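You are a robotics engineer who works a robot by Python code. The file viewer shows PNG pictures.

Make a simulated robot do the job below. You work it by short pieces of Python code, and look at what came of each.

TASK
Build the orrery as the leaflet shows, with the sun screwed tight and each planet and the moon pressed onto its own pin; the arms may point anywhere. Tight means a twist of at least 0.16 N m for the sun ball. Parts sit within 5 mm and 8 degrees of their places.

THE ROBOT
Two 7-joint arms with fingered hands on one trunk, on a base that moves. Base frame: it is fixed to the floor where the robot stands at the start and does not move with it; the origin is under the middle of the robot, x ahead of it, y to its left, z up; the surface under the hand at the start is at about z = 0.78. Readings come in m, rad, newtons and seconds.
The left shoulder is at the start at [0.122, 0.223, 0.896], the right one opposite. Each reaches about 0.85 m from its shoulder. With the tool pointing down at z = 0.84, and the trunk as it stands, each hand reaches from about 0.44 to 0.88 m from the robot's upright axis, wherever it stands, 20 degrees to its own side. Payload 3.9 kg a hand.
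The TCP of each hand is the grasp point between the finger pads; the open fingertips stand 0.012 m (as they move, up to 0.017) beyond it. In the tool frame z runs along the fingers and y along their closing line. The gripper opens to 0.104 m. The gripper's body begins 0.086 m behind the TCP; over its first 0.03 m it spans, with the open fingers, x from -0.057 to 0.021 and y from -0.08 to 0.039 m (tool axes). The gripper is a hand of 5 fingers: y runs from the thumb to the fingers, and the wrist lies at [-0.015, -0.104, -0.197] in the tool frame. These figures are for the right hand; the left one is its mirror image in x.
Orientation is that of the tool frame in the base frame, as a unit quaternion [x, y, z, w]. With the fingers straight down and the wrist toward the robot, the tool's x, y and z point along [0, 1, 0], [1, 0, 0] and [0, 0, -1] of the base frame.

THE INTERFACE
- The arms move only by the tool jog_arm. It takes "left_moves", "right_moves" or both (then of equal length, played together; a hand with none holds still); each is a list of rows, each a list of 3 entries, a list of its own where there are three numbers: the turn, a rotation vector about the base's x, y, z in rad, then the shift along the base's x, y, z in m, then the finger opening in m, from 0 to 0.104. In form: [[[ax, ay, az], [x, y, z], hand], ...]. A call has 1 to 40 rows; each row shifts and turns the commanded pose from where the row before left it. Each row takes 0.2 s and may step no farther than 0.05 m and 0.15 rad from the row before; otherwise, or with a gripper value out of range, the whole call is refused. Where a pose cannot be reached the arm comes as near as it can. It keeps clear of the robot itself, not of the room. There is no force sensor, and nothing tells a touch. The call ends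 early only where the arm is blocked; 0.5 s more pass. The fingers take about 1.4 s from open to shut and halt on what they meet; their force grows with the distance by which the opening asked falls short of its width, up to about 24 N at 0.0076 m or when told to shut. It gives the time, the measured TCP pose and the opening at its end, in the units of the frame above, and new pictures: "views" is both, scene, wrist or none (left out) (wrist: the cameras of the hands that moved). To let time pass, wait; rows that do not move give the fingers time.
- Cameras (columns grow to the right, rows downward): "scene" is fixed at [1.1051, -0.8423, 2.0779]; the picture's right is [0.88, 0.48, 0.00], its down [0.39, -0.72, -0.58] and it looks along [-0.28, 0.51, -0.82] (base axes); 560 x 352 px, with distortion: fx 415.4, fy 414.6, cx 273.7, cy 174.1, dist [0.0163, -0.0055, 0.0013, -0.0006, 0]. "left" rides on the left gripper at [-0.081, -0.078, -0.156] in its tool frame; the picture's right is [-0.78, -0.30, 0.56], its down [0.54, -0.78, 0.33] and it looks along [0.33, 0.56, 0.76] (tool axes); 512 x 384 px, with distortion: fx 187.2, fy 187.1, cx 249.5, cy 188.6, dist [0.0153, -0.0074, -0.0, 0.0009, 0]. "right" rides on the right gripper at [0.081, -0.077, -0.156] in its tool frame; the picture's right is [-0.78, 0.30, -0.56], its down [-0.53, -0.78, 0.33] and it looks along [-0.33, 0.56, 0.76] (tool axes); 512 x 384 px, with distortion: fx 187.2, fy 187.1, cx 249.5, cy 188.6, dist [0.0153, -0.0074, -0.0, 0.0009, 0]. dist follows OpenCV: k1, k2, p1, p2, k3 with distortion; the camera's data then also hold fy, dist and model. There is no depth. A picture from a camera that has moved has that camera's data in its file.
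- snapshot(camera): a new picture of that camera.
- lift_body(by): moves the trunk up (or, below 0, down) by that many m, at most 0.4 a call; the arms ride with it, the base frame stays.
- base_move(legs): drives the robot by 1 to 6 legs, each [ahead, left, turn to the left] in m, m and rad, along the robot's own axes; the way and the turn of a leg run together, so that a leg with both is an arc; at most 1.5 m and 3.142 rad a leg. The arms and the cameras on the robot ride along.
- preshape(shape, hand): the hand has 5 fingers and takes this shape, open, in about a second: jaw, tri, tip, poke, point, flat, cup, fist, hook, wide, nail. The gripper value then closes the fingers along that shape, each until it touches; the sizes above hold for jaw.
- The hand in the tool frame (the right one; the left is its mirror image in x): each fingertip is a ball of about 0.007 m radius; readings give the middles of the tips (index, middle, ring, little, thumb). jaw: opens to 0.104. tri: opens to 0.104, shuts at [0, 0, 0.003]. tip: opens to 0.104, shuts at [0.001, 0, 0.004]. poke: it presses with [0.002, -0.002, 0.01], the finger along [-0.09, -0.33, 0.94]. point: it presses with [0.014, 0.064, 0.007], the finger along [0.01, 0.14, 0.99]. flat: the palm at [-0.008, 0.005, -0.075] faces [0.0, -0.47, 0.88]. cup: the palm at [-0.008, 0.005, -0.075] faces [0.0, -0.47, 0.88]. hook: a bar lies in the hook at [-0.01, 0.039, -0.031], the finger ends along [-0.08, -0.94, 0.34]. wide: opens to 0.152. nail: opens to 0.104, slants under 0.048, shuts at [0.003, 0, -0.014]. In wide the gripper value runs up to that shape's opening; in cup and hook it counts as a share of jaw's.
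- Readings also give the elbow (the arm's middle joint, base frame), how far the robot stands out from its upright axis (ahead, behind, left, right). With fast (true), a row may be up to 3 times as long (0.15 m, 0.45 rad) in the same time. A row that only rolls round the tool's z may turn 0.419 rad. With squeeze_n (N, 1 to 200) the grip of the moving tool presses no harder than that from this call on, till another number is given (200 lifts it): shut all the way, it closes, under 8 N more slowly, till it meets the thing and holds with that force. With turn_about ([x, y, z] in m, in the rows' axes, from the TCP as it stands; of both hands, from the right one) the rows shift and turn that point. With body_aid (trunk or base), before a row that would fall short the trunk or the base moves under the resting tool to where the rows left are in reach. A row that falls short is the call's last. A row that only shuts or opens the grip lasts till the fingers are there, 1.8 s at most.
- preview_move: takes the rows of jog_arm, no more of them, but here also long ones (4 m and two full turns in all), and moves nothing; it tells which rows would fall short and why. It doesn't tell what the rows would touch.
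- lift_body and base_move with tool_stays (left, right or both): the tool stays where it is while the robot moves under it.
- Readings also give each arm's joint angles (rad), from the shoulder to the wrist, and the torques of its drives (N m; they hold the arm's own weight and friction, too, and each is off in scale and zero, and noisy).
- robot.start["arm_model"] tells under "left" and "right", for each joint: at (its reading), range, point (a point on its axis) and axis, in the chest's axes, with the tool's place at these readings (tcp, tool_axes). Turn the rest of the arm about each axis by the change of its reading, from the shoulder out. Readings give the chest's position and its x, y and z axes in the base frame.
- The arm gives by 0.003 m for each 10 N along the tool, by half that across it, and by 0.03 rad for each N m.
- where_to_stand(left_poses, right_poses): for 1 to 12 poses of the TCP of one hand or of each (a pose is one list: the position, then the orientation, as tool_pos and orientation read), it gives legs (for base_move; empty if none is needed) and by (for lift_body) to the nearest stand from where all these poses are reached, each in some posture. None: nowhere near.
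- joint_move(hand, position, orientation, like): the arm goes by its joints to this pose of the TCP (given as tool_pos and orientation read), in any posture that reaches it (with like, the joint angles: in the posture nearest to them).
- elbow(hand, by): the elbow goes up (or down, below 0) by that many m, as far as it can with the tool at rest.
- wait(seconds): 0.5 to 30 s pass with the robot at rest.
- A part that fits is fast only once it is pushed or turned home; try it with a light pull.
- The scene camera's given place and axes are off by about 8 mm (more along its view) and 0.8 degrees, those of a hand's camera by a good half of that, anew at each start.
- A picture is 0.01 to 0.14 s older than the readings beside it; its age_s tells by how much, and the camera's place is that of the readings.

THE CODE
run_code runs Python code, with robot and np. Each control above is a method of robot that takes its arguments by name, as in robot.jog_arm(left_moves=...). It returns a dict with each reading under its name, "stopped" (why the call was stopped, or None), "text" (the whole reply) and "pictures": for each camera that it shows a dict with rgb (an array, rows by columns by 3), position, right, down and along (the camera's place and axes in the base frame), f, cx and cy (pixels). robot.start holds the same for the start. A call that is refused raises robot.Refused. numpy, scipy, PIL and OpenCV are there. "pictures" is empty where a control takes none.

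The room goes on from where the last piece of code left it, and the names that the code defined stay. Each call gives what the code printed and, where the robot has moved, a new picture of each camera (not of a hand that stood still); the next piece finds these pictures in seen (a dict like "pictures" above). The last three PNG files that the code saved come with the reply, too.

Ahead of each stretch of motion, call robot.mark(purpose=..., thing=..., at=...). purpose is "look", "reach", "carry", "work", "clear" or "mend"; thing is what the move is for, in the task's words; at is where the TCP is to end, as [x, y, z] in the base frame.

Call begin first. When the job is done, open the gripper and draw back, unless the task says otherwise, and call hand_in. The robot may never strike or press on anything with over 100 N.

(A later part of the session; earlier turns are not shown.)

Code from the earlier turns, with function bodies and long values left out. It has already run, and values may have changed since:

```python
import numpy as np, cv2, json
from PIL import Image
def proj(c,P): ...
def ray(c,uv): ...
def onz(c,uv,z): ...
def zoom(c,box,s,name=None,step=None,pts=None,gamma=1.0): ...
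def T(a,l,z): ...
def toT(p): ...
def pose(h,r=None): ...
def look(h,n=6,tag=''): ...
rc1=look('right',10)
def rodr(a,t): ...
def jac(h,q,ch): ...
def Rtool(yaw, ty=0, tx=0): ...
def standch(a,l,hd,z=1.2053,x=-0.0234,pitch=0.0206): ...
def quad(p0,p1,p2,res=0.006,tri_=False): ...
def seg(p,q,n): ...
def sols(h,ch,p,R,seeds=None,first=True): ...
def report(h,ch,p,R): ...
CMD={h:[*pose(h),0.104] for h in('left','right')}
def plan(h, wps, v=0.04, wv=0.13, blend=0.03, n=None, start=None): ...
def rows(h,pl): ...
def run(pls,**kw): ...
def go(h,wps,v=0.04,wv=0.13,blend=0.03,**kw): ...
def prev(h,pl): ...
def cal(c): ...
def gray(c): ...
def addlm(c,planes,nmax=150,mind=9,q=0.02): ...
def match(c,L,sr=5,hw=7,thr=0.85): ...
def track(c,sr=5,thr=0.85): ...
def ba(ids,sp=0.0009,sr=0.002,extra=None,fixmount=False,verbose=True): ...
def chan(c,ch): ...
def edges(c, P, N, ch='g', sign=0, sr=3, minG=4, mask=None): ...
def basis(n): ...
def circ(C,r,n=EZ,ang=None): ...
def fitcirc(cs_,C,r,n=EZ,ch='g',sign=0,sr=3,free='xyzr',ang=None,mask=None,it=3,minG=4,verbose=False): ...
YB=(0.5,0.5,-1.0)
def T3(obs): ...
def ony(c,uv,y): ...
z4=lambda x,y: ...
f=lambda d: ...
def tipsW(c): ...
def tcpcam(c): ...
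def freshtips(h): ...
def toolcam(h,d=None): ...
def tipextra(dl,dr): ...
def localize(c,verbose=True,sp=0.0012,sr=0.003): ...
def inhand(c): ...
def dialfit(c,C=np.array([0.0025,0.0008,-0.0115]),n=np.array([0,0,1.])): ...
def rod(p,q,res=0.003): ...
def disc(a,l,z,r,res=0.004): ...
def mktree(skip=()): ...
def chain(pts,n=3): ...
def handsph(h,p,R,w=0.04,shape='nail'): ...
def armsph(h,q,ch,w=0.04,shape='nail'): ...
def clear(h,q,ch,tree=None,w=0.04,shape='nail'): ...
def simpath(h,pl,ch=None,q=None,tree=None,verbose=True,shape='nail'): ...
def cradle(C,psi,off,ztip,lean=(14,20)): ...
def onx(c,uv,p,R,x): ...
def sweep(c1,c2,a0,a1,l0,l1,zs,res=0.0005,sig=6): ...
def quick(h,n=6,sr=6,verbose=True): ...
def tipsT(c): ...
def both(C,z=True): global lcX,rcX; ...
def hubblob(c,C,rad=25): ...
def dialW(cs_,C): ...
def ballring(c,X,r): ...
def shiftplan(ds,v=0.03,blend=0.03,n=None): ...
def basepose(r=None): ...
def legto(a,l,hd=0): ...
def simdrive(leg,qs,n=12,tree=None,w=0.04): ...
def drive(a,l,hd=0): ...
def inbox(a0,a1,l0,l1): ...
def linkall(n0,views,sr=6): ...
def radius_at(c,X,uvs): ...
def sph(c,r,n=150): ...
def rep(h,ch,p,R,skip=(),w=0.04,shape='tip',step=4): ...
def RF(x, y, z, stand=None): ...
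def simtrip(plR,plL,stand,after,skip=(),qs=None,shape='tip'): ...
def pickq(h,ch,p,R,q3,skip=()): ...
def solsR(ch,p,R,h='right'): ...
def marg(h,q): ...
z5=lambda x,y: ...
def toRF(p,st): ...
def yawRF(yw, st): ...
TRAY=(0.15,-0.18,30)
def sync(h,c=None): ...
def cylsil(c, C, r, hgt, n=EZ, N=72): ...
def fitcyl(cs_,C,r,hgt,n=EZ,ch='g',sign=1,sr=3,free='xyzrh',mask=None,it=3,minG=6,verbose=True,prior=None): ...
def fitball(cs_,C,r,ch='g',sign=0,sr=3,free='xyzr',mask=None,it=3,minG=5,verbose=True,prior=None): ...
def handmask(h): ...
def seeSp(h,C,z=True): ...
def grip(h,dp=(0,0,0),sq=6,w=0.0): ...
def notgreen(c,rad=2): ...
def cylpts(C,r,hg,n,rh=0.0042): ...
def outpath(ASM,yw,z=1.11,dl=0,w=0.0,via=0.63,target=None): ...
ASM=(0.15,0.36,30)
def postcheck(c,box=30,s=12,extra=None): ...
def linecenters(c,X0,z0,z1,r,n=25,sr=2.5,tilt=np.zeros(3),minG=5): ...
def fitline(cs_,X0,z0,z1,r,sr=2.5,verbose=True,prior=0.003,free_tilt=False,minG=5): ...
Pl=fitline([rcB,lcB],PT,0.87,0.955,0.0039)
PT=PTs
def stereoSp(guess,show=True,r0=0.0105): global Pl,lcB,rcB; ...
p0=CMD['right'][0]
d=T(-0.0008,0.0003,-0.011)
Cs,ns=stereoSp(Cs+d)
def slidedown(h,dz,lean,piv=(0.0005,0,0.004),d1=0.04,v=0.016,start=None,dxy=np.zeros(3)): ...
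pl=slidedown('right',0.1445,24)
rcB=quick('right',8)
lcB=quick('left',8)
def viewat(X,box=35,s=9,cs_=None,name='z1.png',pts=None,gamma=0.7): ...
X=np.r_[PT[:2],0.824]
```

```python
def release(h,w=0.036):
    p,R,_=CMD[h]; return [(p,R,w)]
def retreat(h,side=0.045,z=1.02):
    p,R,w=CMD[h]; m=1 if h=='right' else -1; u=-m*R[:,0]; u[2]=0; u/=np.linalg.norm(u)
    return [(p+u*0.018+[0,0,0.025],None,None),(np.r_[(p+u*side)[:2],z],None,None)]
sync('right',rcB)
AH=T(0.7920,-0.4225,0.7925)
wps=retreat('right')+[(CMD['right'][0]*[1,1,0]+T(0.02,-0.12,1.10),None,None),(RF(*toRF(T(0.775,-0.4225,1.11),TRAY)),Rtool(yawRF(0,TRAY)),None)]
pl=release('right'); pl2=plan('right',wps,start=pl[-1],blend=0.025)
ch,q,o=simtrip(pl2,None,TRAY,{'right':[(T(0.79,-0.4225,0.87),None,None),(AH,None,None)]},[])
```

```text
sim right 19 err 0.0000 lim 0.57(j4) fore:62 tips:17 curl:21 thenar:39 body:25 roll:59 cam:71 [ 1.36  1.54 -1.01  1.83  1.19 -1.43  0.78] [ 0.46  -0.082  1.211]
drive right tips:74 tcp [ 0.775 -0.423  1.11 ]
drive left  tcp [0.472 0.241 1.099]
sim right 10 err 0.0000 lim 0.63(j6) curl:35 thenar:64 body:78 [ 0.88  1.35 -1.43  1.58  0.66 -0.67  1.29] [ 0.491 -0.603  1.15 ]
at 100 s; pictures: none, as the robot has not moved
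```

```python
robot.mark(purpose='clear',thing='first spacer',at=(CMD['right'][0]+[0,0,0.15]).tolist())
r=run({'right':release('right')*2},squeeze_n=200)
robot.mark(purpose='reach',thing='Saturn arm',at=AH.tolist())
r=run({'right':pl2})
lcB=quick('left'); X=np.r_[PT[:2],0.824]; viewat(X,cs_=[lcB],box=25,s=14,pts=np.r_[circ(X,0.0107)[0][::6]],name='z2.png')
r=drive(*TRAY)
rcA=quick('right'); sync('right',rcA)
pl=plan('right',[(T(0.79,-0.4225,0.86),Rtool(0),None)],v=0.035); simpath('right',pl,shape='tip')
r=run({'right':pl})
rcB=quick('right')
zoom(rcB,(0,0,512,384),3,'z1.png');
```

```text
right T [0.6658 0.6034 0.8264] err mm [ 0.2  0.3 -0.5] rot [ 0.002  0.003 -0.   ] w 0.0373 J [0.956, 0.529, -1.257, 1.473, 0.681, -0.801, 1.18] elb [0.555 0.175 1.039]
["right joints allow a turn about the tool's z of: [1.92, -0.349]"]
t 102.0 chest [0.2096, 0.3205, 1.2063]
right T [0.7763 0.1299 1.1091] err mm [ 2.2  0.4 -0.9] rot [0.004 0.008 0.001] w 0.0372 J [1.279, 1.532, -0.937, 1.831, 1.189, -1.433, 0.782] elb [ 0.462 -0.084  1.212]
["right joints allow a turn about the tool's z of: [0.873, -2.094]"]
t 107.0 chest [0.2081, 0.3193, 1.2098]
loc 115 med 0.07 [-1.3  0.6  0.4  0.5  1.3 -1.6]
leg [-0.274 -0.476 -0.004] now [ 0.1455 -0.1665  0.    ] hd 29.3 None
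left [0.4716 0.2486 1.0982] err [-1.2 -2.9  1.4] [-0.001 -0.001 -0.005] 0.0301
right [ 0.7682 -0.4161  1.1097] err [ 0.6  0.4 -0.3] [0.005 0.006 0.007] 0.0372
t 110.6 chest [0.0778, -0.2059, 1.2092]
few 0
sim right 9 err 0.0000 lim 0.62(j6)  [ 0.9   1.44 -1.28  1.66  0.82 -0.79  1.11] [ 0.467 -0.613  1.173]
right T [ 0.7923 -0.4215  0.8598] err mm [ 2.3  1.  -0.2] rot [ 0.001 -0.002 -0.005] w 0.0372 J [0.848, 1.436, -1.227, 1.665, 0.815, -0.789, 1.11] elb [ 0.47  -0.612  1.173]
["right joints allow a turn about the tool's z of: [2.618, -0.349]"]
t 112.9 chest [0.0786, -0.2038, 1.2098]
few 0
at 113 s; pictures: scene, right, left, z2.png, z1.png
```

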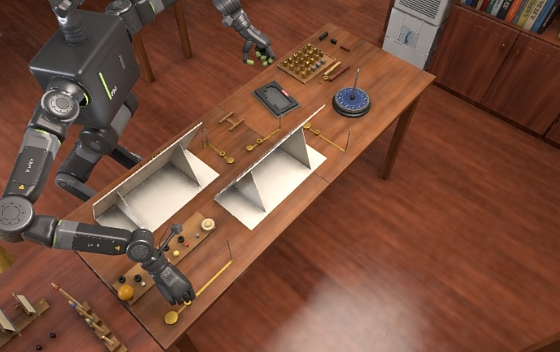

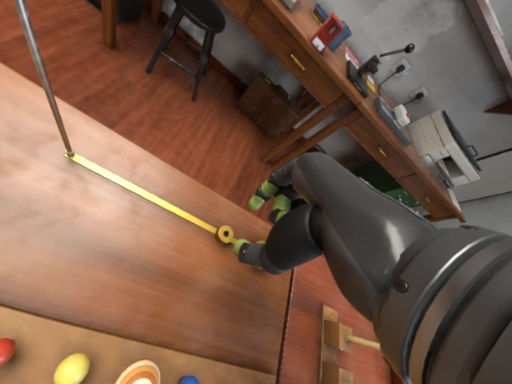

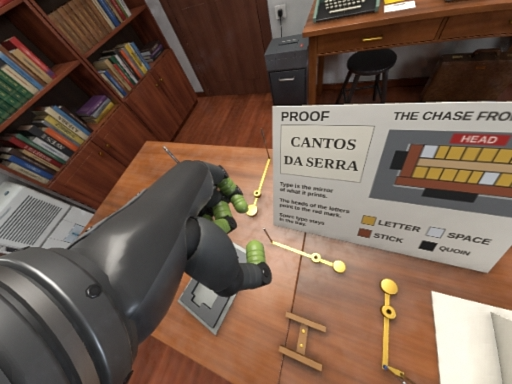

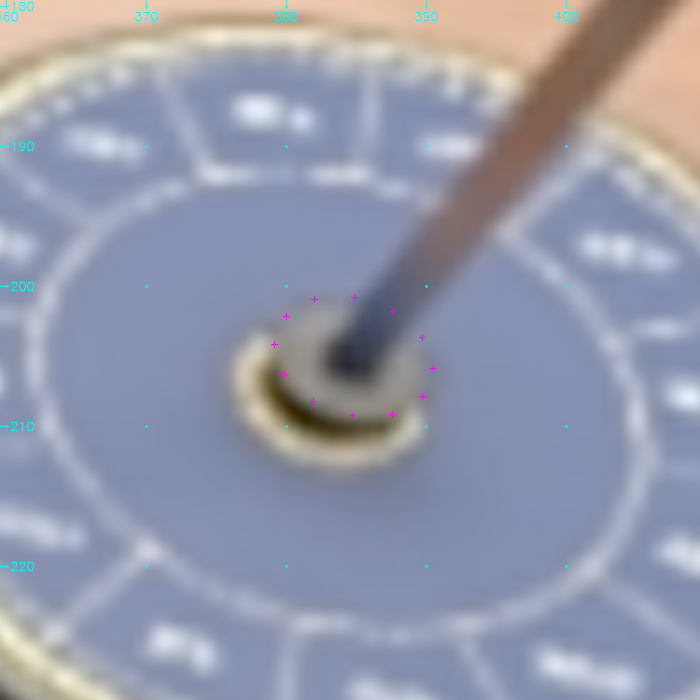

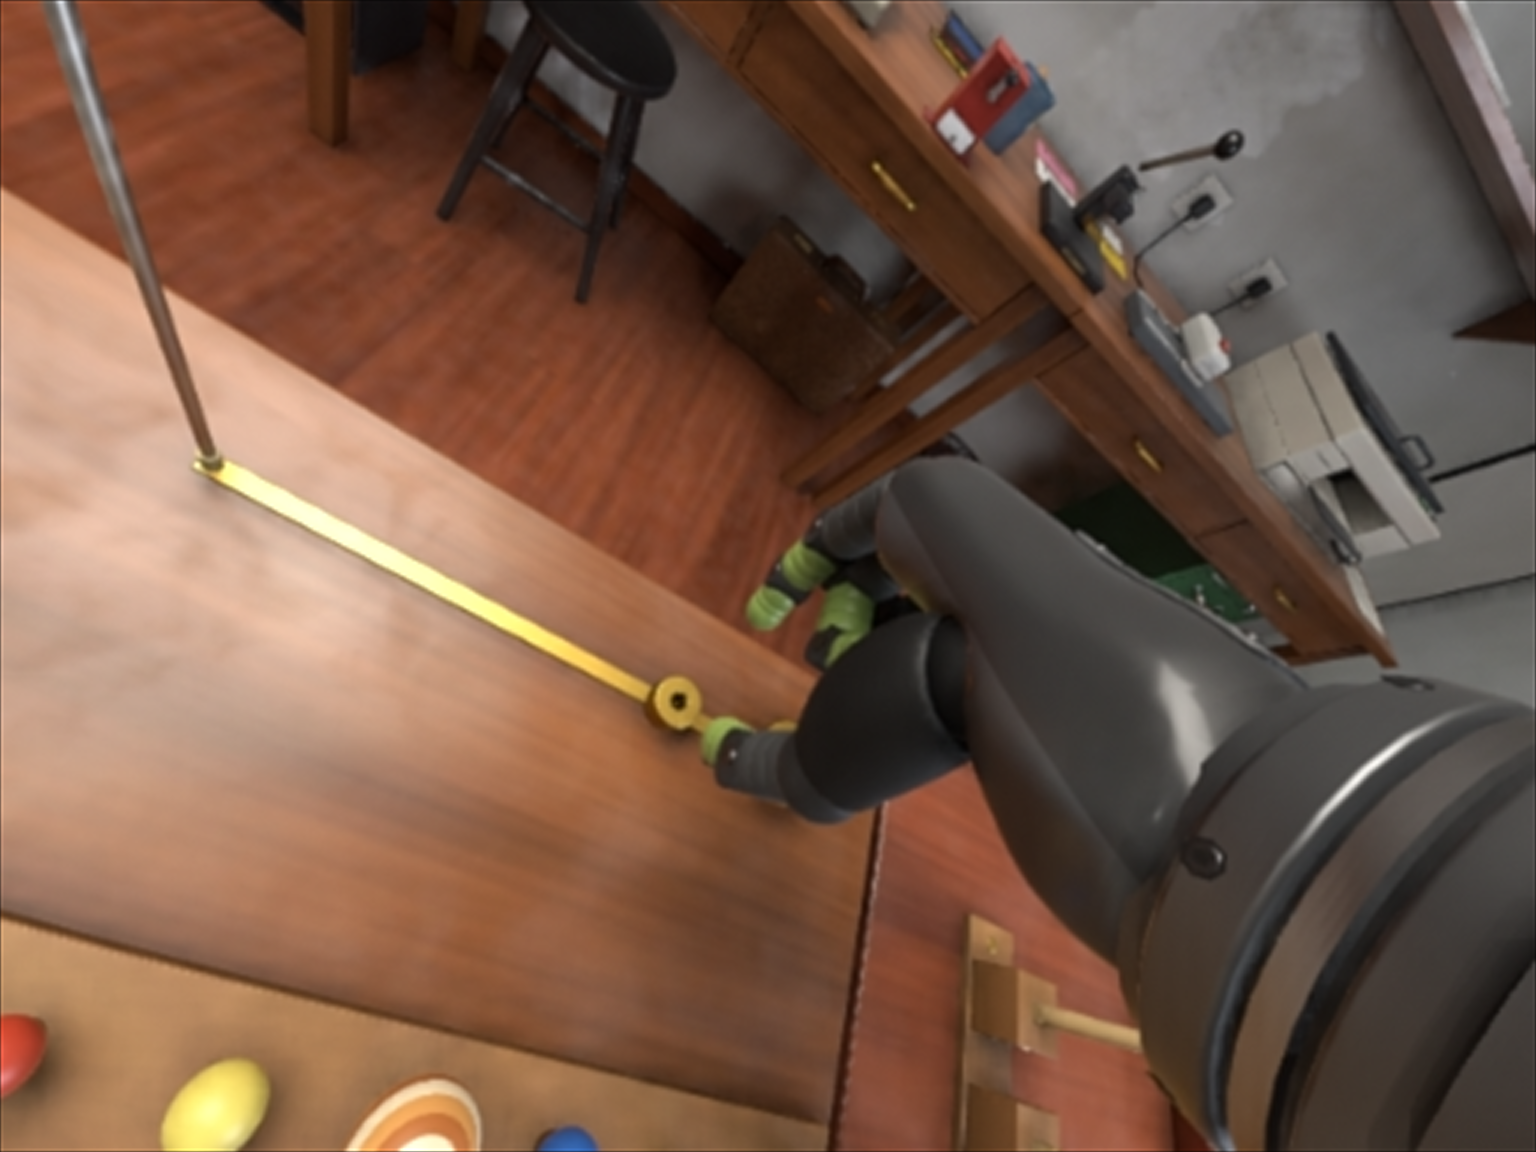

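```python
GCH=(0,1,0)
p,e=T3([(rc1,z4(1270,378)),(rcB,(226,233.3))]); print(toT(p),e)
AH,rr,_=fitcirc([rcB],onz(cal(rcB),(226,233.3),0.7925),0.0041,sign=1,free='xyr',verbose=True)
pf=onz(cal(rcB),(69.8,153.5),0.788); print('pin foot',toT(pf),np.linalg.norm((pf-AH)[:2])); v=toT(pf-AH); ywA=np.degrees(np.arctan2(-v[0],v[1])); print(ywA)
sync('right',rcB)
R=Rtool(ywA); pg=np.r_[AH[:2],0.7925]
pl=plan('right',[(pg+[0,0,0.02],R,None),(pg,None,None)],v=0.016,blend=0.005)
r=run({'right':pl})
c,Cs,t=seeSp('right',AH)
```

```text
[ 0.7924 -0.4241  0.794 ] [array([0.28, 0.22]), array([-1.03, -0.51])]
circ [ 0.7928 -0.426   0.7925] r 0.0037 tilt [0. 0.] n [72] med 0.02
pin foot [ 0.7929 -0.2425  0.788 ] 0.18348524723980852
-0.032436776486115676
right T [ 0.7914 -0.426   0.7927] err mm [-1.3 -0.   0.2] rot [0.002 0.001 0.005] w 0.0372 J [0.827, 1.354, -1.36, 1.539, 0.698, -0.641, 1.218] elb [ 0.479 -0.595  1.151]
["right joints allow a turn about the tool's z of: [2.269, -0.349]"]
t 114.5 chest [0.0785, -0.2053, 1.2077]
few 0
circ [ 0.7926 -0.4249  0.7925] r 0.0041 tilt [0. 0.] n [72] med 0.30
in tool [ 0.0005  0.0028 -0.0009] tcp [ 0.7899 -0.4254  0.7916] tips [ 0.001   0.0248  0.0038 -0.0007 -0.0261  0.003 ]
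at 115 s; pictures: scene, right, z1.png
```

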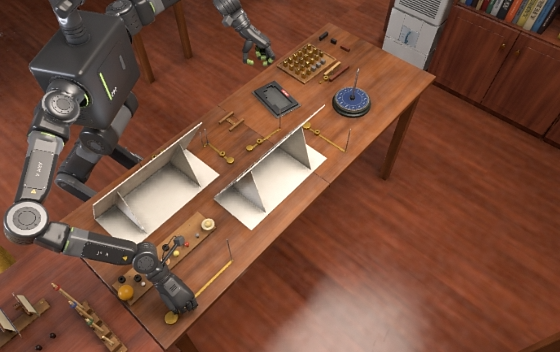

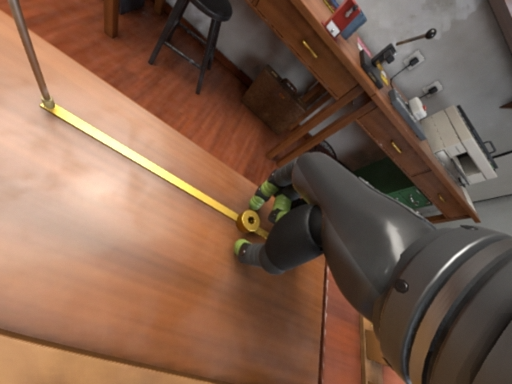

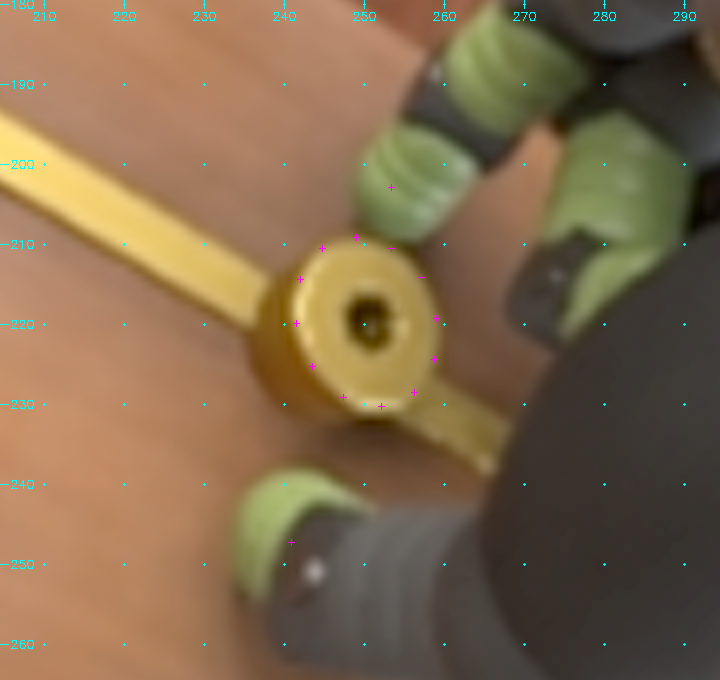

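```python
def grip(h,dp=(0,0,0),sq=6,w=0.0,hold=3):
    p,R,w0=CMD[h]; p=p+np.array(dp); pl=([(p,R,w0)] if np.linalg.norm(dp)>1e-6 else [])+[(p,R,w)]*(1+hold)
    r=run({h:pl},squeeze_n=sq); print('tips',np.array(r[h+'_fingertips'])[[0,4]].ravel()); return r
r=grip('right',T(0.003,0,-0.001),20)
c1=look('right')
robot.mark(purpose='carry',thing='Saturn arm onto the post',at=(PT-[0,0,0.14]).tolist())
r=go('right',[(CMD['right'][0]+[0,0,0.015],None,None)],v=0.006)
c2=look('right'); print(r['right_joint torques'])
Image.fromarray(np.vstack([zoom(c,(0,60,300,270),4,None,20) for c in(c1,c2)])).save('z1.png')
```

```text
right T [ 0.7953 -0.427   0.7923] err mm [-0.5 -1.   0.8] rot [-0.004  0.005  0.005] w 0.0158 J [0.834, 1.342, -1.36, 1.52, 0.717, -0.646, 1.192] elb [ 0.483 -0.596  1.149]
["right joints allow a turn about the tool's z of: [2.269, -0.175]"]
t 116.4 chest [0.0784, -0.2049, 1.2077]
tips [ 0.0006  0.0131  0.0031  0.0004 -0.0167  0.0032]
right T [ 0.7965 -0.4273  0.8064] err mm [ 0.7 -1.3 -0.1] rot [0.002 0.004 0.005] w 0.0155 J [0.852, 1.368, -1.346, 1.553, 0.749, -0.674, 1.164] elb [ 0.48  -0.599  1.156]
["right joints allow a turn about the tool's z of: [2.443, -0.349]"]
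t 117.8 chest [0.0789, -0.2054, 1.2077]
[12.64, 13.12, 9.69, 1.19, -0.19, 0.27, 0.05]
at 118 s; pictures: scene, right, z1.png
```

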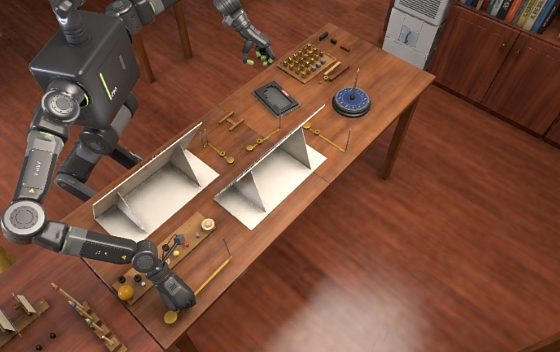

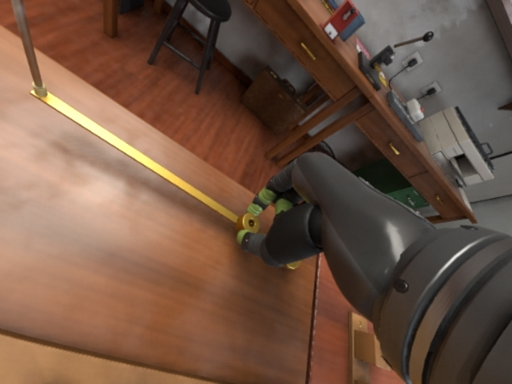

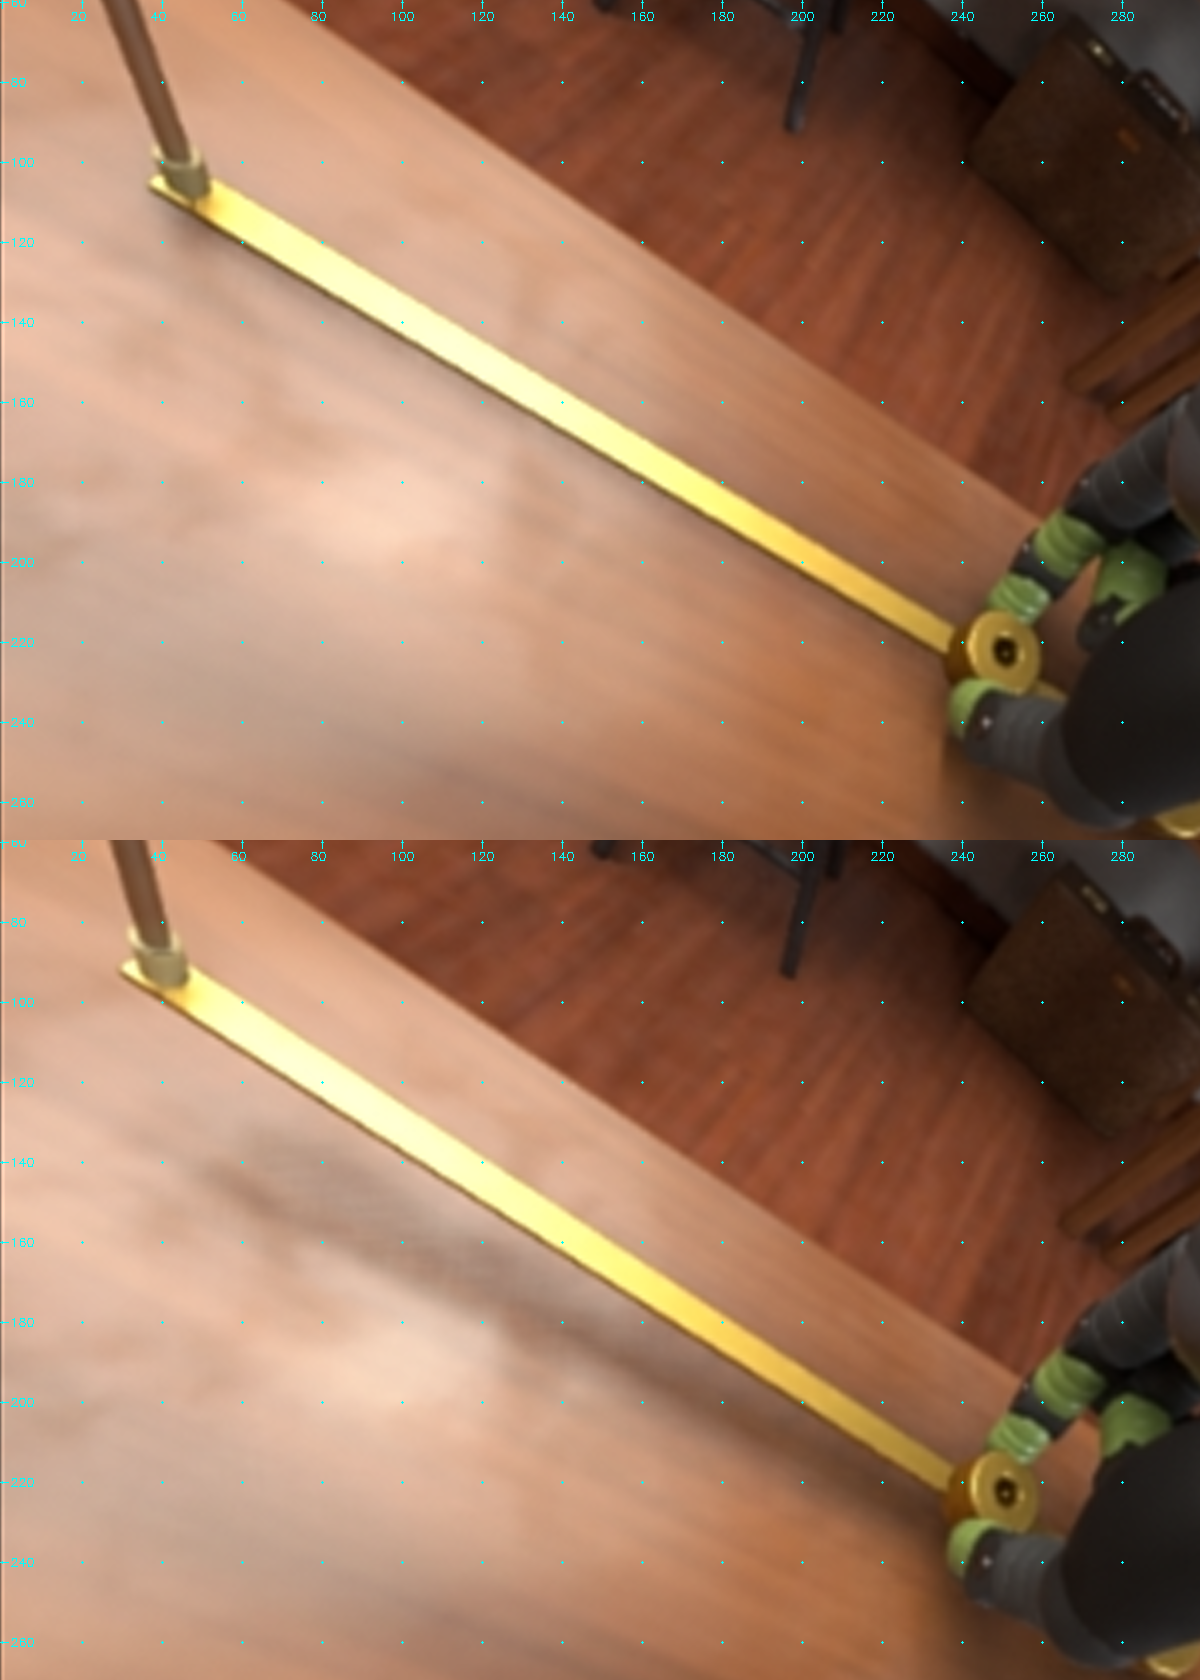

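```python
def armtilt(c,uv,L,hub,dz=0.0045):
    t=inhand(c); d=ray(t,uv); o=t['position']; b=d@(o-hub); cc=(o-hub)@(o-hub)-L*L-dz*dz
    s=-b+np.sqrt(b*b-cc); v=o+s*d-hub; return v,np.degrees(np.arcsin(-v[2]/np.linalg.norm(v)))
hubT=onz(inhand(c1),(250.8,222),-0.0005); print(hubT)
print(armtilt(c1,(45.5,106),0.1835,hubT),armtilt(c2,(40,93.5),0.1835,hubT))
```

```text
[-0.0008  0.0007 -0.0005]
(array([ 0.1835, -0.0003,  0.0059]), np.float64(-1.847152074538751)) (array([ 0.1834, -0.0007, -0.0068]), np.float64(2.124695870048762))
at 118 s; pictures: none, as the robot has not moved
```

```python
def trackpt(cref,uv,c,sr=25,hw=7):
    u,v=int(round(uv[0])),int(round(uv[1])); f=lambda c:chan(c,YB)
    Tm=f(cref)[v-hw:v+hw+1,u-hw:u+hw+1]; x0=max(0,u-hw-sr); y0=max(0,v-hw-sr); I=f(c)[y0:v+hw+sr+1,x0:u+hw+sr+1]
    Rm=cv2.matchTemplate(I,Tm,cv2.TM_CCOEFF_NORMED); j,i=np.unravel_index(Rm.argmax(),Rm.shape); return np.array([x0+i+hw+uv[0]-u,y0+j+hw+uv[1]-v]),Rm.max()
p=toT(CMD['right'][0])
r=go('right',[(T(p[0],p[1],0.86),None,None)],v=0.018)
c3=look('right'); uv,sc_=trackpt(c2,(40,93.5),c3); print(uv,sc_,armtilt(c3,uv,0.1835,hubT))
pl=plan('right',[(T(p[0]-0.02,p[1],1.09),None,None),(RF(*toRF(np.r_[PT[:2],1.11],ASM)),Rtool(yawRF(10,ASM)),None)],v=0.03,blend=0.04)
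ch,q,o=simtrip(pl,None,ASM,{'right':[(PT+[0,0,0.02],None,0.022),(PT-[0,0,0.025],None,None),(PT-[0,0,0.06],Rtool(10,24),None),(PT-[0,0,0.14],None,None)]},['base','sp1','A'])
```

```text
right T [ 0.7947 -0.4257  0.8606] err mm [-1.   0.3  0.6] rot [0.002 0.004 0.006] w 0.0155 J [0.915, 1.445, -1.29, 1.651, 0.852, -0.775, 1.072] elb [ 0.467 -0.612  1.174]
["right joints allow a turn about the tool's z of: [2.618, -0.349]"]
t 119.2 chest [0.0788, -0.2054, 1.2077]
[39.  88.5] 0.97002953 (array([ 0.1832, -0.0003, -0.0112]), np.float64(3.505764021360989))
sim right 27 err 0.0000 lim 0.14(j6) tips:48 [ 1.55  0.22 -1.19  1.41  0.8  -1.82  1.31] [ 0.574 -0.245  1.202]
drive right tips:78 tcp [0.666 0.603 1.11 ]
drive left  tcp [0.469 0.777 1.099]
sim right 11 err 0.0000 lim 0.20(j6) tips:9 curl:4 thenar:31 body:16 roll:52 cam:68 [ 0.97  0.43 -1.29  1.51  0.38 -1.07  1.68] [0.55  0.192 1.033]
at 119 s; pictures: scene, right
```

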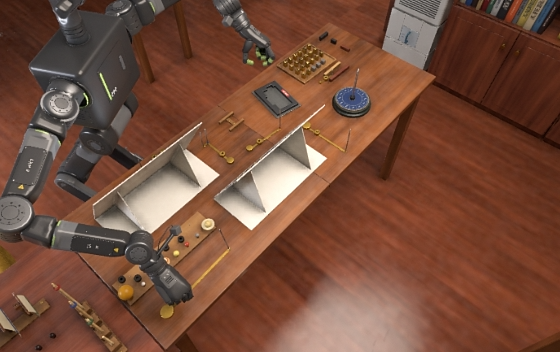

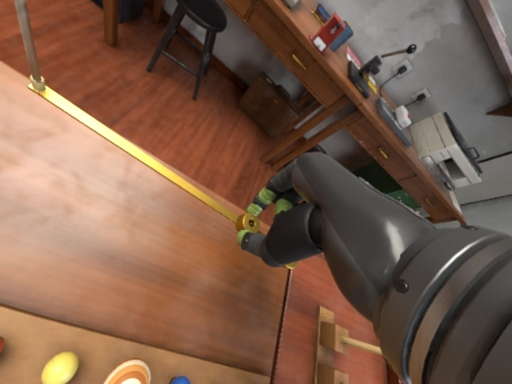

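```python
pl=plan('right',[(T(p[0]-0.02,p[1],1.08),None,None),(RF(*toRF(np.r_[PT[:2],1.11],ASM)),Rtool(yawRF(10,ASM),-6),None)],v=0.042,blend=0.05)
simpath('right',pl,shape='tip',tree=mktree(['A']))
r=run({'right':pl},squeeze_n=200)
c4=look('right',2); uv,sc_=trackpt(c3,uv,c4,40); print(uv,sc_,armtilt(c4,uv,0.1835,hubT))
r=drive(*ASM)
rcA=quick('right',3); uv,sc_=trackpt(c4,uv,rcA,40); print(uv,sc_,armtilt(rcA,uv,0.1835,hubT))
```

```text
sim right 19 err 0.0000 lim 0.09(j6) tips:45 [ 1.57  0.16 -1.22  1.33  0.78 -1.88  1.24] [ 0.567 -0.227  1.21 ]
right T [0.6636 0.0693 1.1099] err mm [-0.7 -1.1 -0.1] rot [-0.     0.002 -0.002] w 0.0145 J [1.669, 0.206, -1.358, 1.368, 0.929, -1.813, 1.321] elb [ 0.572 -0.24   1.238]
["right joints allow a turn about the tool's z of: [1.222, -2.269]"]
t 124.2 chest [0.0806, -0.2016, 1.2068]
[33.  74.5] 0.9233661 (array([ 0.1819, -0.0017, -0.0246]), np.float64(7.714747417719591))
leg [0.264 0.455 0.012] now [0.1438 0.3594 0.    ] hd 29.4 None
left [0.4663 0.7839 1.0986] err [-4.3  6.2  1.8] [-0.002  0.001  0.004] 0.0301
right [0.661  0.6034 1.1099] err [-1.3  6.5 -0.1] [0.001 0.001 0.007] 0.0145
t 128.0 chest [0.2025, 0.313, 1.2074]
loc 156 med 0.06 [ 0.  -1.3  0.5 -0.5 -0.1 -0.4]
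[37.  71.5] 0.9098423 (array([ 0.1818,  0.001 , -0.0254]), np.float64(7.9490043190009825))
at 128 s; pictures: scene, right, left
```

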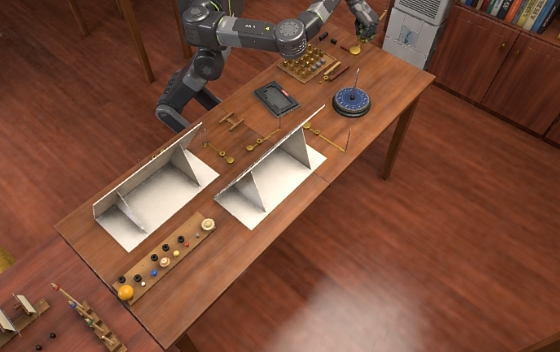

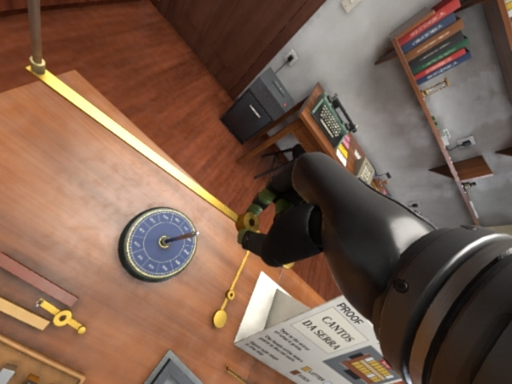

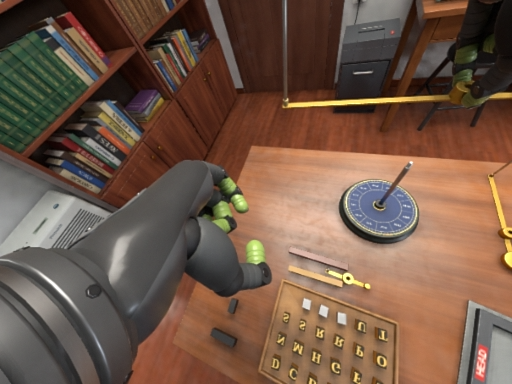

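```python
sync('right',rcA)
def hubinhand(c,g):
    t=inhand(c); o=fitcirc([t],g,0.0036,sign=1,free='xyr',sr=2.5); return o[0]
hubT=hubinhand(rcA,hubT); print(hubT)
R=Rtool(10,-9); pt=PT+[0,0,0.012+0.007]-R@hubT
r=go('right',[(pt,R,None)],v=0.03)
rcB=quick('right',8); lcB=quick('left',8)
uv,sc_=trackpt(rcA,uv,rcB,30); print(uv,sc_,armtilt(rcB,uv,0.1835,hubT))
Pl=fitline([rcB,lcB],PT,0.87,0.955,0.0039)
hubT=hubinhand(rcB,hubT); pp,R=tcpcam(rcB); Hw=pp+R@hubT; print('hub-post',toT(Hw-Pl))
viewat(Hw-[0,0,0.01],22,15,pts=np.r_[circ(Hw,0.0108)[0][::6],Hw[None],seg(Pl,Pl-[0,0,0.05],4)])
```

```text
[-0.0014  0.0011 -0.0005]
right T [0.6659 0.6025 0.9941] err mm [ 1.3 -1.8  0.9] rot [ 0.004  0.001 -0.   ] w 0.0145 J [1.496, 0.204, -1.475, 1.374, 0.805, -1.696, 1.395] elb [0.572 0.295 1.177]
["right joints allow a turn about the tool's z of: [1.222, -2.269]"]
t 129.5 chest [0.2036, 0.3131, 1.2066]
loc 125 med 0.06 [ 0.6 -0.4 -0.7 -1.4 -1.4  0.8]
loc 126 med 0.07 [ 0.   0.4  0.2  0.3  0.2 -1. ]
[37.  68.5] 0.96096396 (array([ 0.1813,  0.0003, -0.0287]), np.float64(9.011139498190218))
line [0.6648 0.6037 0.9749] moved [-1.1  0.5  0. ] tilt [-0. -0.] n [25, 25] med 0.06
hub-post [ 0.0007 -0.0013  0.0191]
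at 130 s; pictures: scene, right, z1.png
```

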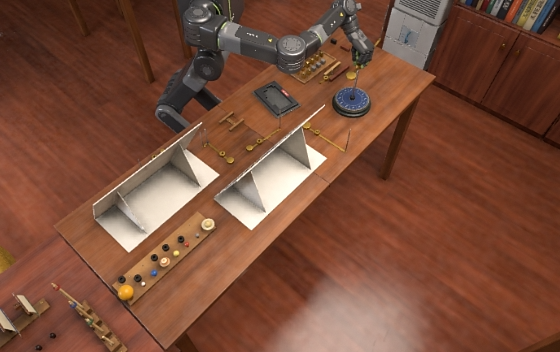

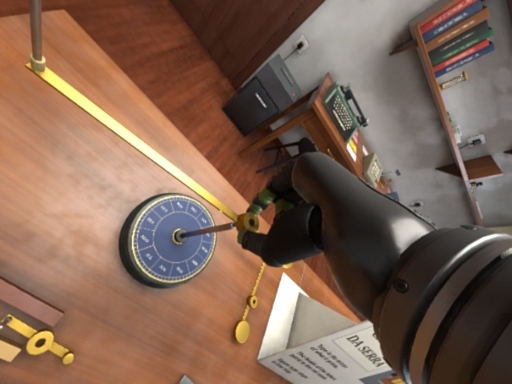

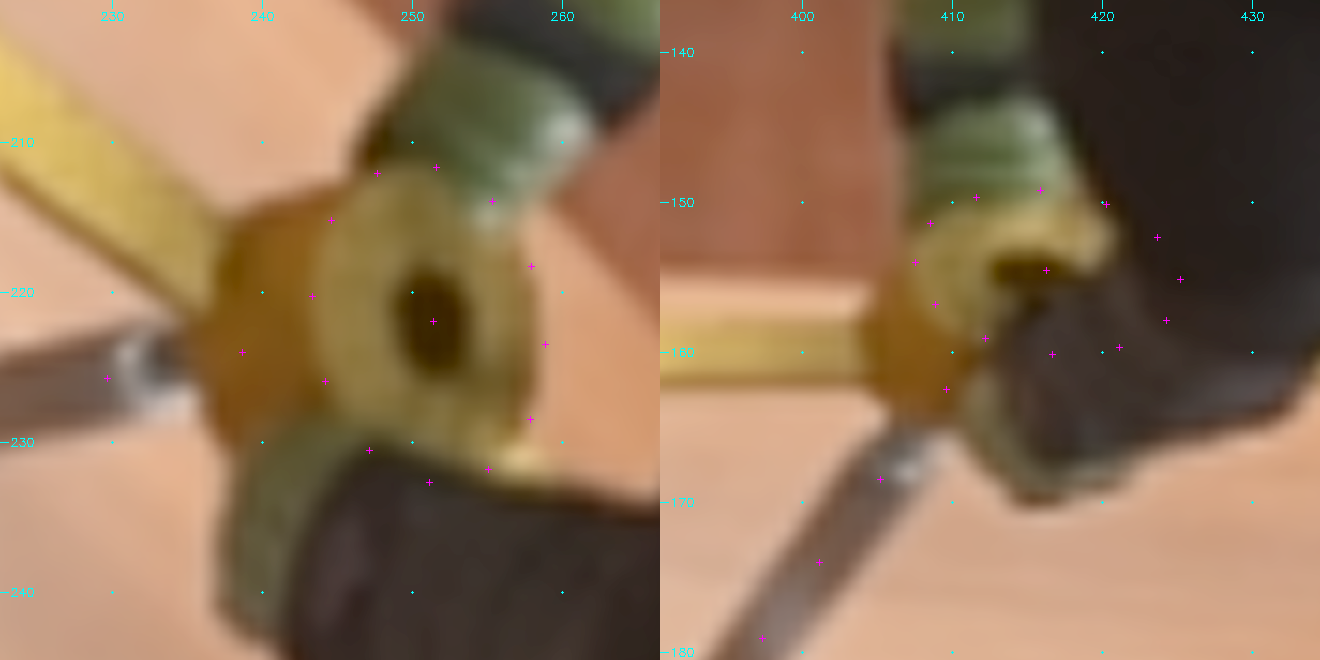

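```python
import inspect
rcB=quick('right'); lcB=quick('left')
viewat(PT+[0,0,0.008],35,9)
Image.fromarray(np.hstack([rcB['rgb'],lcB['rgb']])).save('z2.png')
print(toT(CMD['right'][0]), toT(pose('right')[0]), toT(tcpcam(rcB)[0]))
```

```text
loc 125 med 0.06 [ 0.6 -0.4 -0.7 -1.4 -1.3  0.8]
loc 128 med 0.07 [ 0.1  0.3  0.1  0.2 -0.1 -0.8]
[0.6646 0.6043 0.9932] [0.6659 0.6025 0.9941] [0.6642 0.6036 0.9933]
at 130 s; pictures: z1.png, z2.png
```

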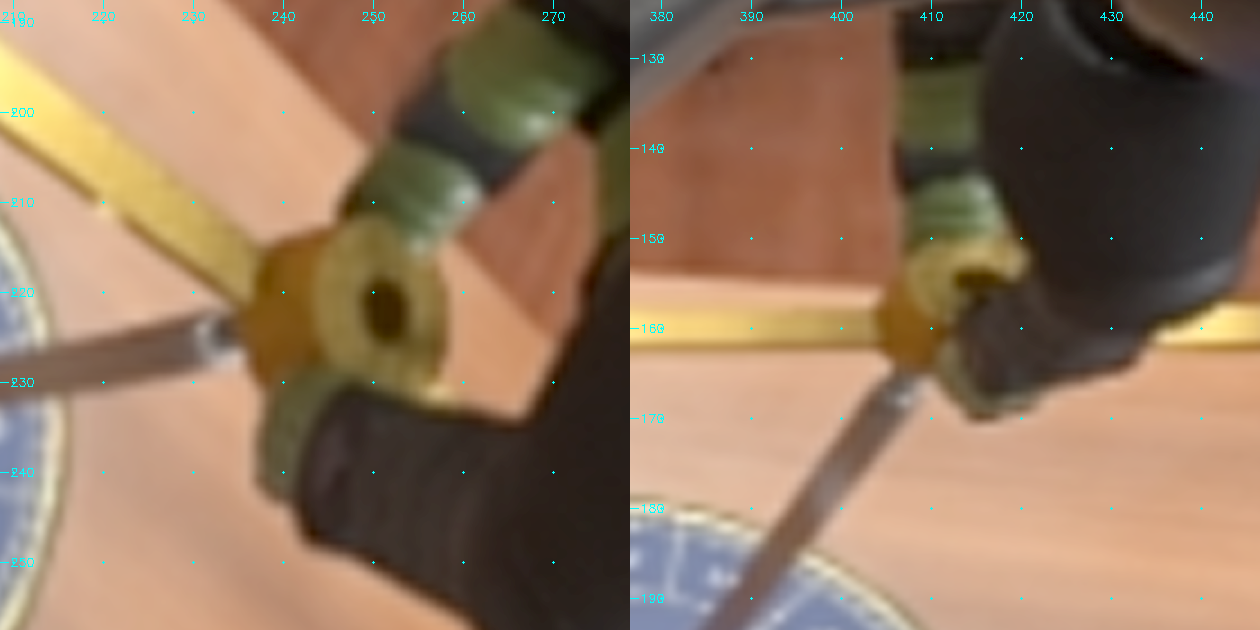

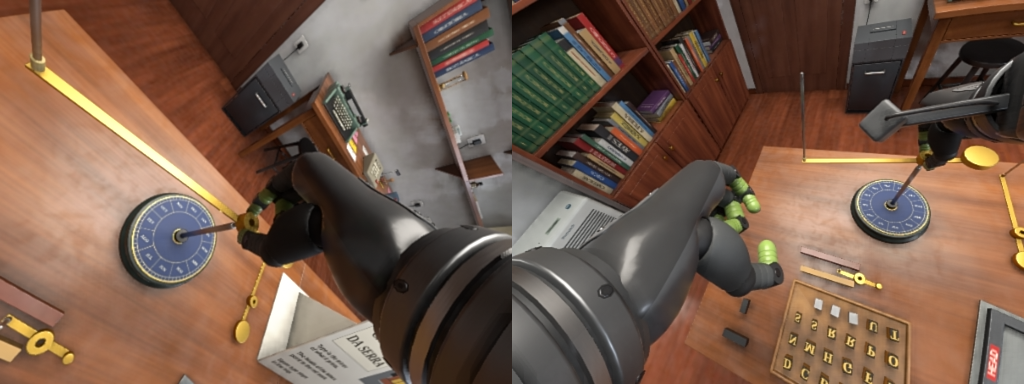

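```python
print(hubT)
hb=hubinhand(rcB,hubT); print(hb)
p,R=tcpcam(rcB); H=p+R@hb; print(toT(H-PT))
ax=seg(PT+[0,0,0.022],PT-[0,0,0.02],22)
viewat(PT+[0,0,0.008],25,12,pts=np.r_[ax[::2],circ(H,0.0105)[0][::6]])
o=fitcirc([rcB,lcB],H,0.0036,sign=1,free='xyz',sr=2,verbose=True); print(toT(o[0]-PT))
```

```text
[-0.0014  0.0011 -0.0005]
[-0.0014  0.0011 -0.0005]
[-0.0004 -0.0007  0.0191]
circ [0.6616 0.6059 0.9994] r 0.0036 tilt [0. 0.] n [72, 59] med 0.16
[-0.0043  0.0028  0.0245]
at 130 s; pictures: z1.png
```

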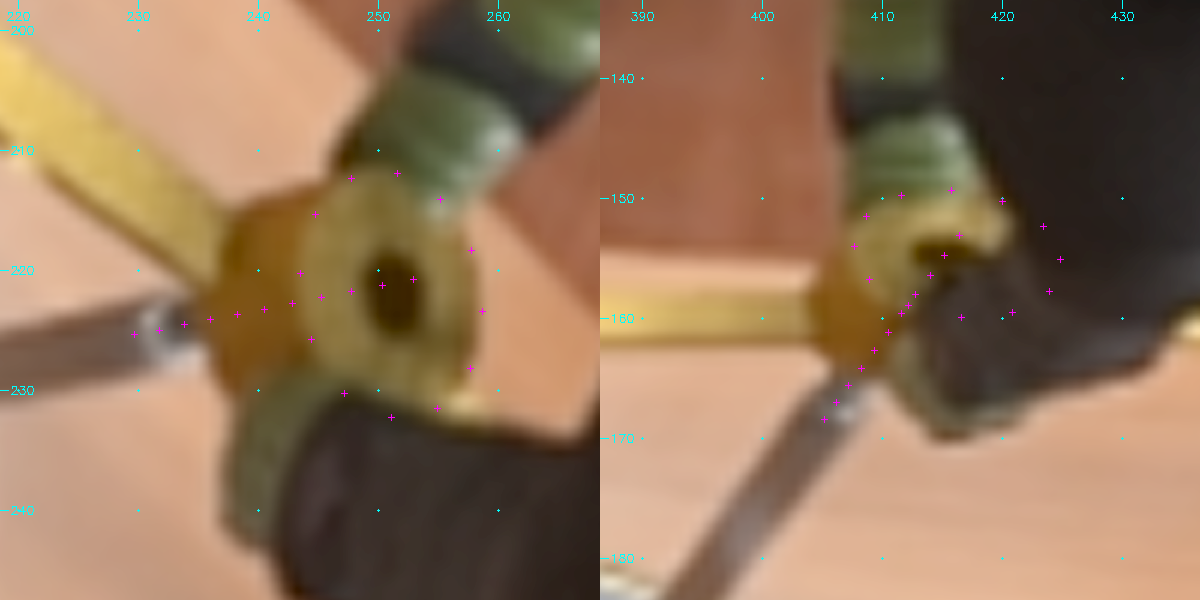

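```python
robot.mark(purpose='carry',thing='Saturn arm',at=[float(x) for x in np.r_[PT[:2],0.836]])
p=CMD['right'][0]; R=CMD['right'][1]; d=T(0.0008,0.0003,0)
r=run({'right':[(p+d+[0,0,-0.003],R,0.0),(p+d+[0,0,-0.007],R,0.0),(p+d+[0,0,-0.011],R,0.0)]})
rcB=quick('right'); lcB=quick('left')
hb=hubinhand(rcB,hubT); print(hb)
p,R=tcpcam(rcB); H=p+R@hb; print(toT(H-PT))
viewat(PT+[0,0,0.008],25,12)
```

```text
right T [0.6661 0.6038 0.982 ] err mm [ 0.6 -0.9 -0.2] rot [ 0.006 -0.001 -0.004] w 0.0145 J [1.478, 0.204, -1.482, 1.37, 0.791, -1.684, 1.401] elb [0.573 0.296 1.172]
["right joints allow a turn about the tool's z of: [1.047, -2.269]"]
t 130.5 chest [0.2036, 0.3132, 1.2066]
loc 121 med 0.07 [ 1.2 -0.6  0.6  0.3 -0.5  0.6]
loc 129 med 0.08 [ 0.3  0.3 -0.1  0.4 -0.4 -0.8]
[-0.0014  0.001  -0.0005]
[ 0.     -0.0003  0.0089]
at 130 s; pictures: scene, right, z1.png
```

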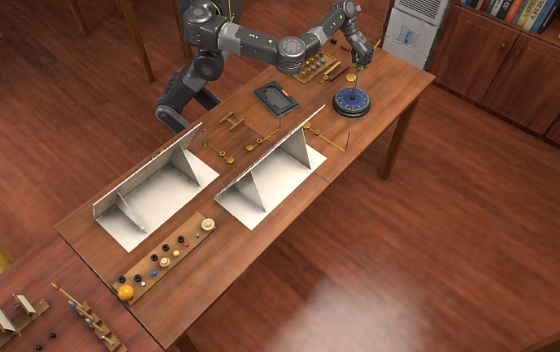

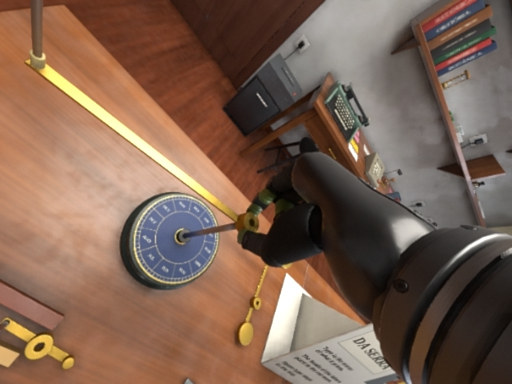

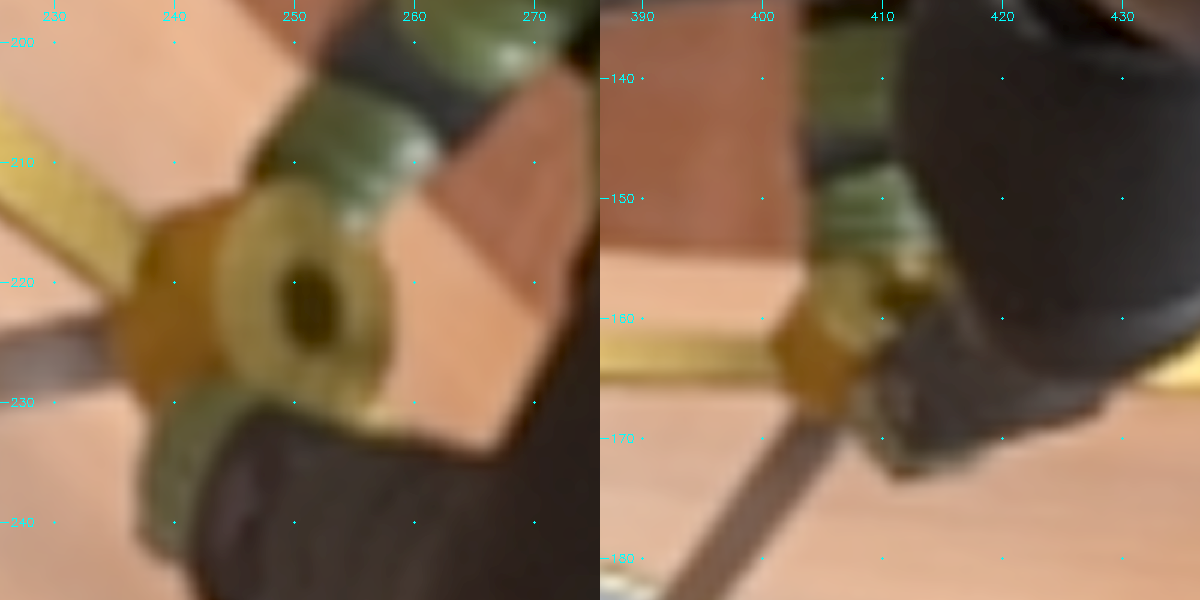

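```python
p=CMD['right'][0]; R=CMD['right'][1]
r=run({'right':[(p+[0,0,-0.004],R,0.0),(p+[0,0,-0.009],R,0.0),(p+[0,0,-0.014],R,0.0)]},squeeze_n=8)
rcB=quick('right'); lcB=quick('left')
hb=hubinhand(rcB,hubT); print(hb)
p,R=tcpcam(rcB); H=p+R@hb; print(toT(H-PT))
viewat(PT+[0,0,0.0],25,12)
```

```text
right T [0.6659 0.604  0.9697] err mm [ 0.5 -0.6  1.5] rot [ 0.006 -0.001 -0.004] w 0.0152 J [1.456, 0.201, -1.491, 1.36, 0.771, -1.667, 1.41] elb [0.569 0.296 1.166]
["right joints allow a turn about the tool's z of: [1.047, -2.269]"]
t 131.5 chest [0.2036, 0.313, 1.2066]
loc 108 med 0.06 [-1.  -1.2 -0.1  1.5 -0.5  1.8]
loc 125 med 0.07 [ 0.   0.3  0.1  0.4  0.1 -0.9]
[-0.0009  0.0006 -0.0005]
[-0.0003  0.0007 -0.0057]
at 132 s; pictures: scene, right, z1.png
```

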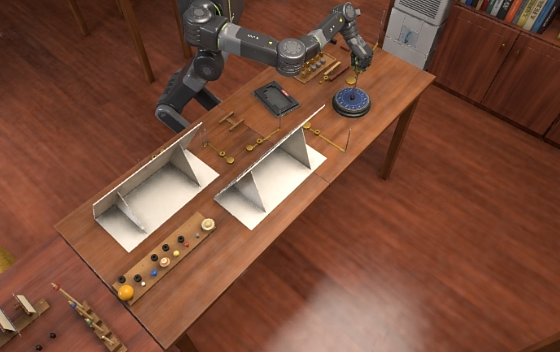

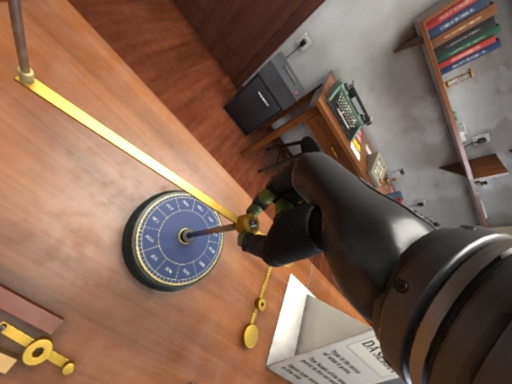

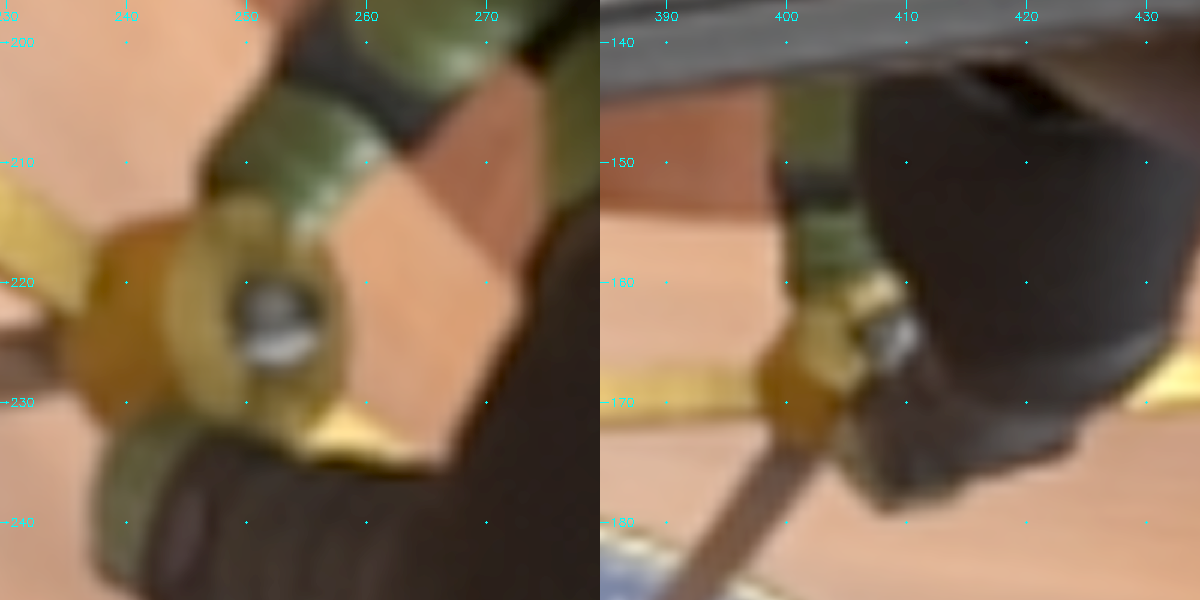

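```python
pl=slidedown('right',0.133,33,piv=(0.0,0,0.004),d1=0.05)
simpath('right',pl,tree=mktree(('A','post','base','sp1')),shape='tip')
for p,R,w in pl[:8]:
    # post tip in tool frame
    print(np.round((PT-p)@R*1000), end=' ')
r=run({'right':pl},squeeze_n=5)
rcB=quick('right'); lcB=quick('left')
hb=hubinhand(rcB,hubT); print(hb)
p,R=tcpcam(rcB); H=p+R@hb; print(toT(H-PT),toT(H))
viewat(np.r_[PT[:2],0.83],35,9)
```

```text
sim right 14 err 0.0001 lim 0.41(j6) curl:68 [ 1.06  0.47 -1.43  1.52  0.43 -1.02  1.77] [0.56  0.193 1.058]
[ -2.   0. -15.] [ -0.   0. -23.] [  3.   0. -31.] [  8.   0. -38.] [ 14.   0. -45.] [ 22.   0. -50.] [ 26.   0. -57.] [ 33.   0. -72.] right T [0.6664 0.6013 0.8373] err mm [ 0.6 -1.1  2.4] rot [ 0.001 -0.003 -0.002] w 0.0157 J [1.075, 0.476, -1.443, 1.529, 0.436, -1.028, 1.78] elb [0.565 0.189 1.059]
["right joints allow a turn about the tool's z of: [1.92, -2.269]"]
t 134.6 chest [0.2027, 0.3136, 1.2061]
loc 29 med 0.03 [ 0.7 -0.3  0.4  0.6  1.1 -0.3]
loc 71 med 0.09 [-0.   0.2  0.3  0.4  0.2 -0.8]
[-0.0012  0.0015 -0.0005]
[ 0.0019 -0.0027 -0.1377] [0.6678 0.6005 0.8372]
at 135 s; pictures: scene, right, z1.png
```

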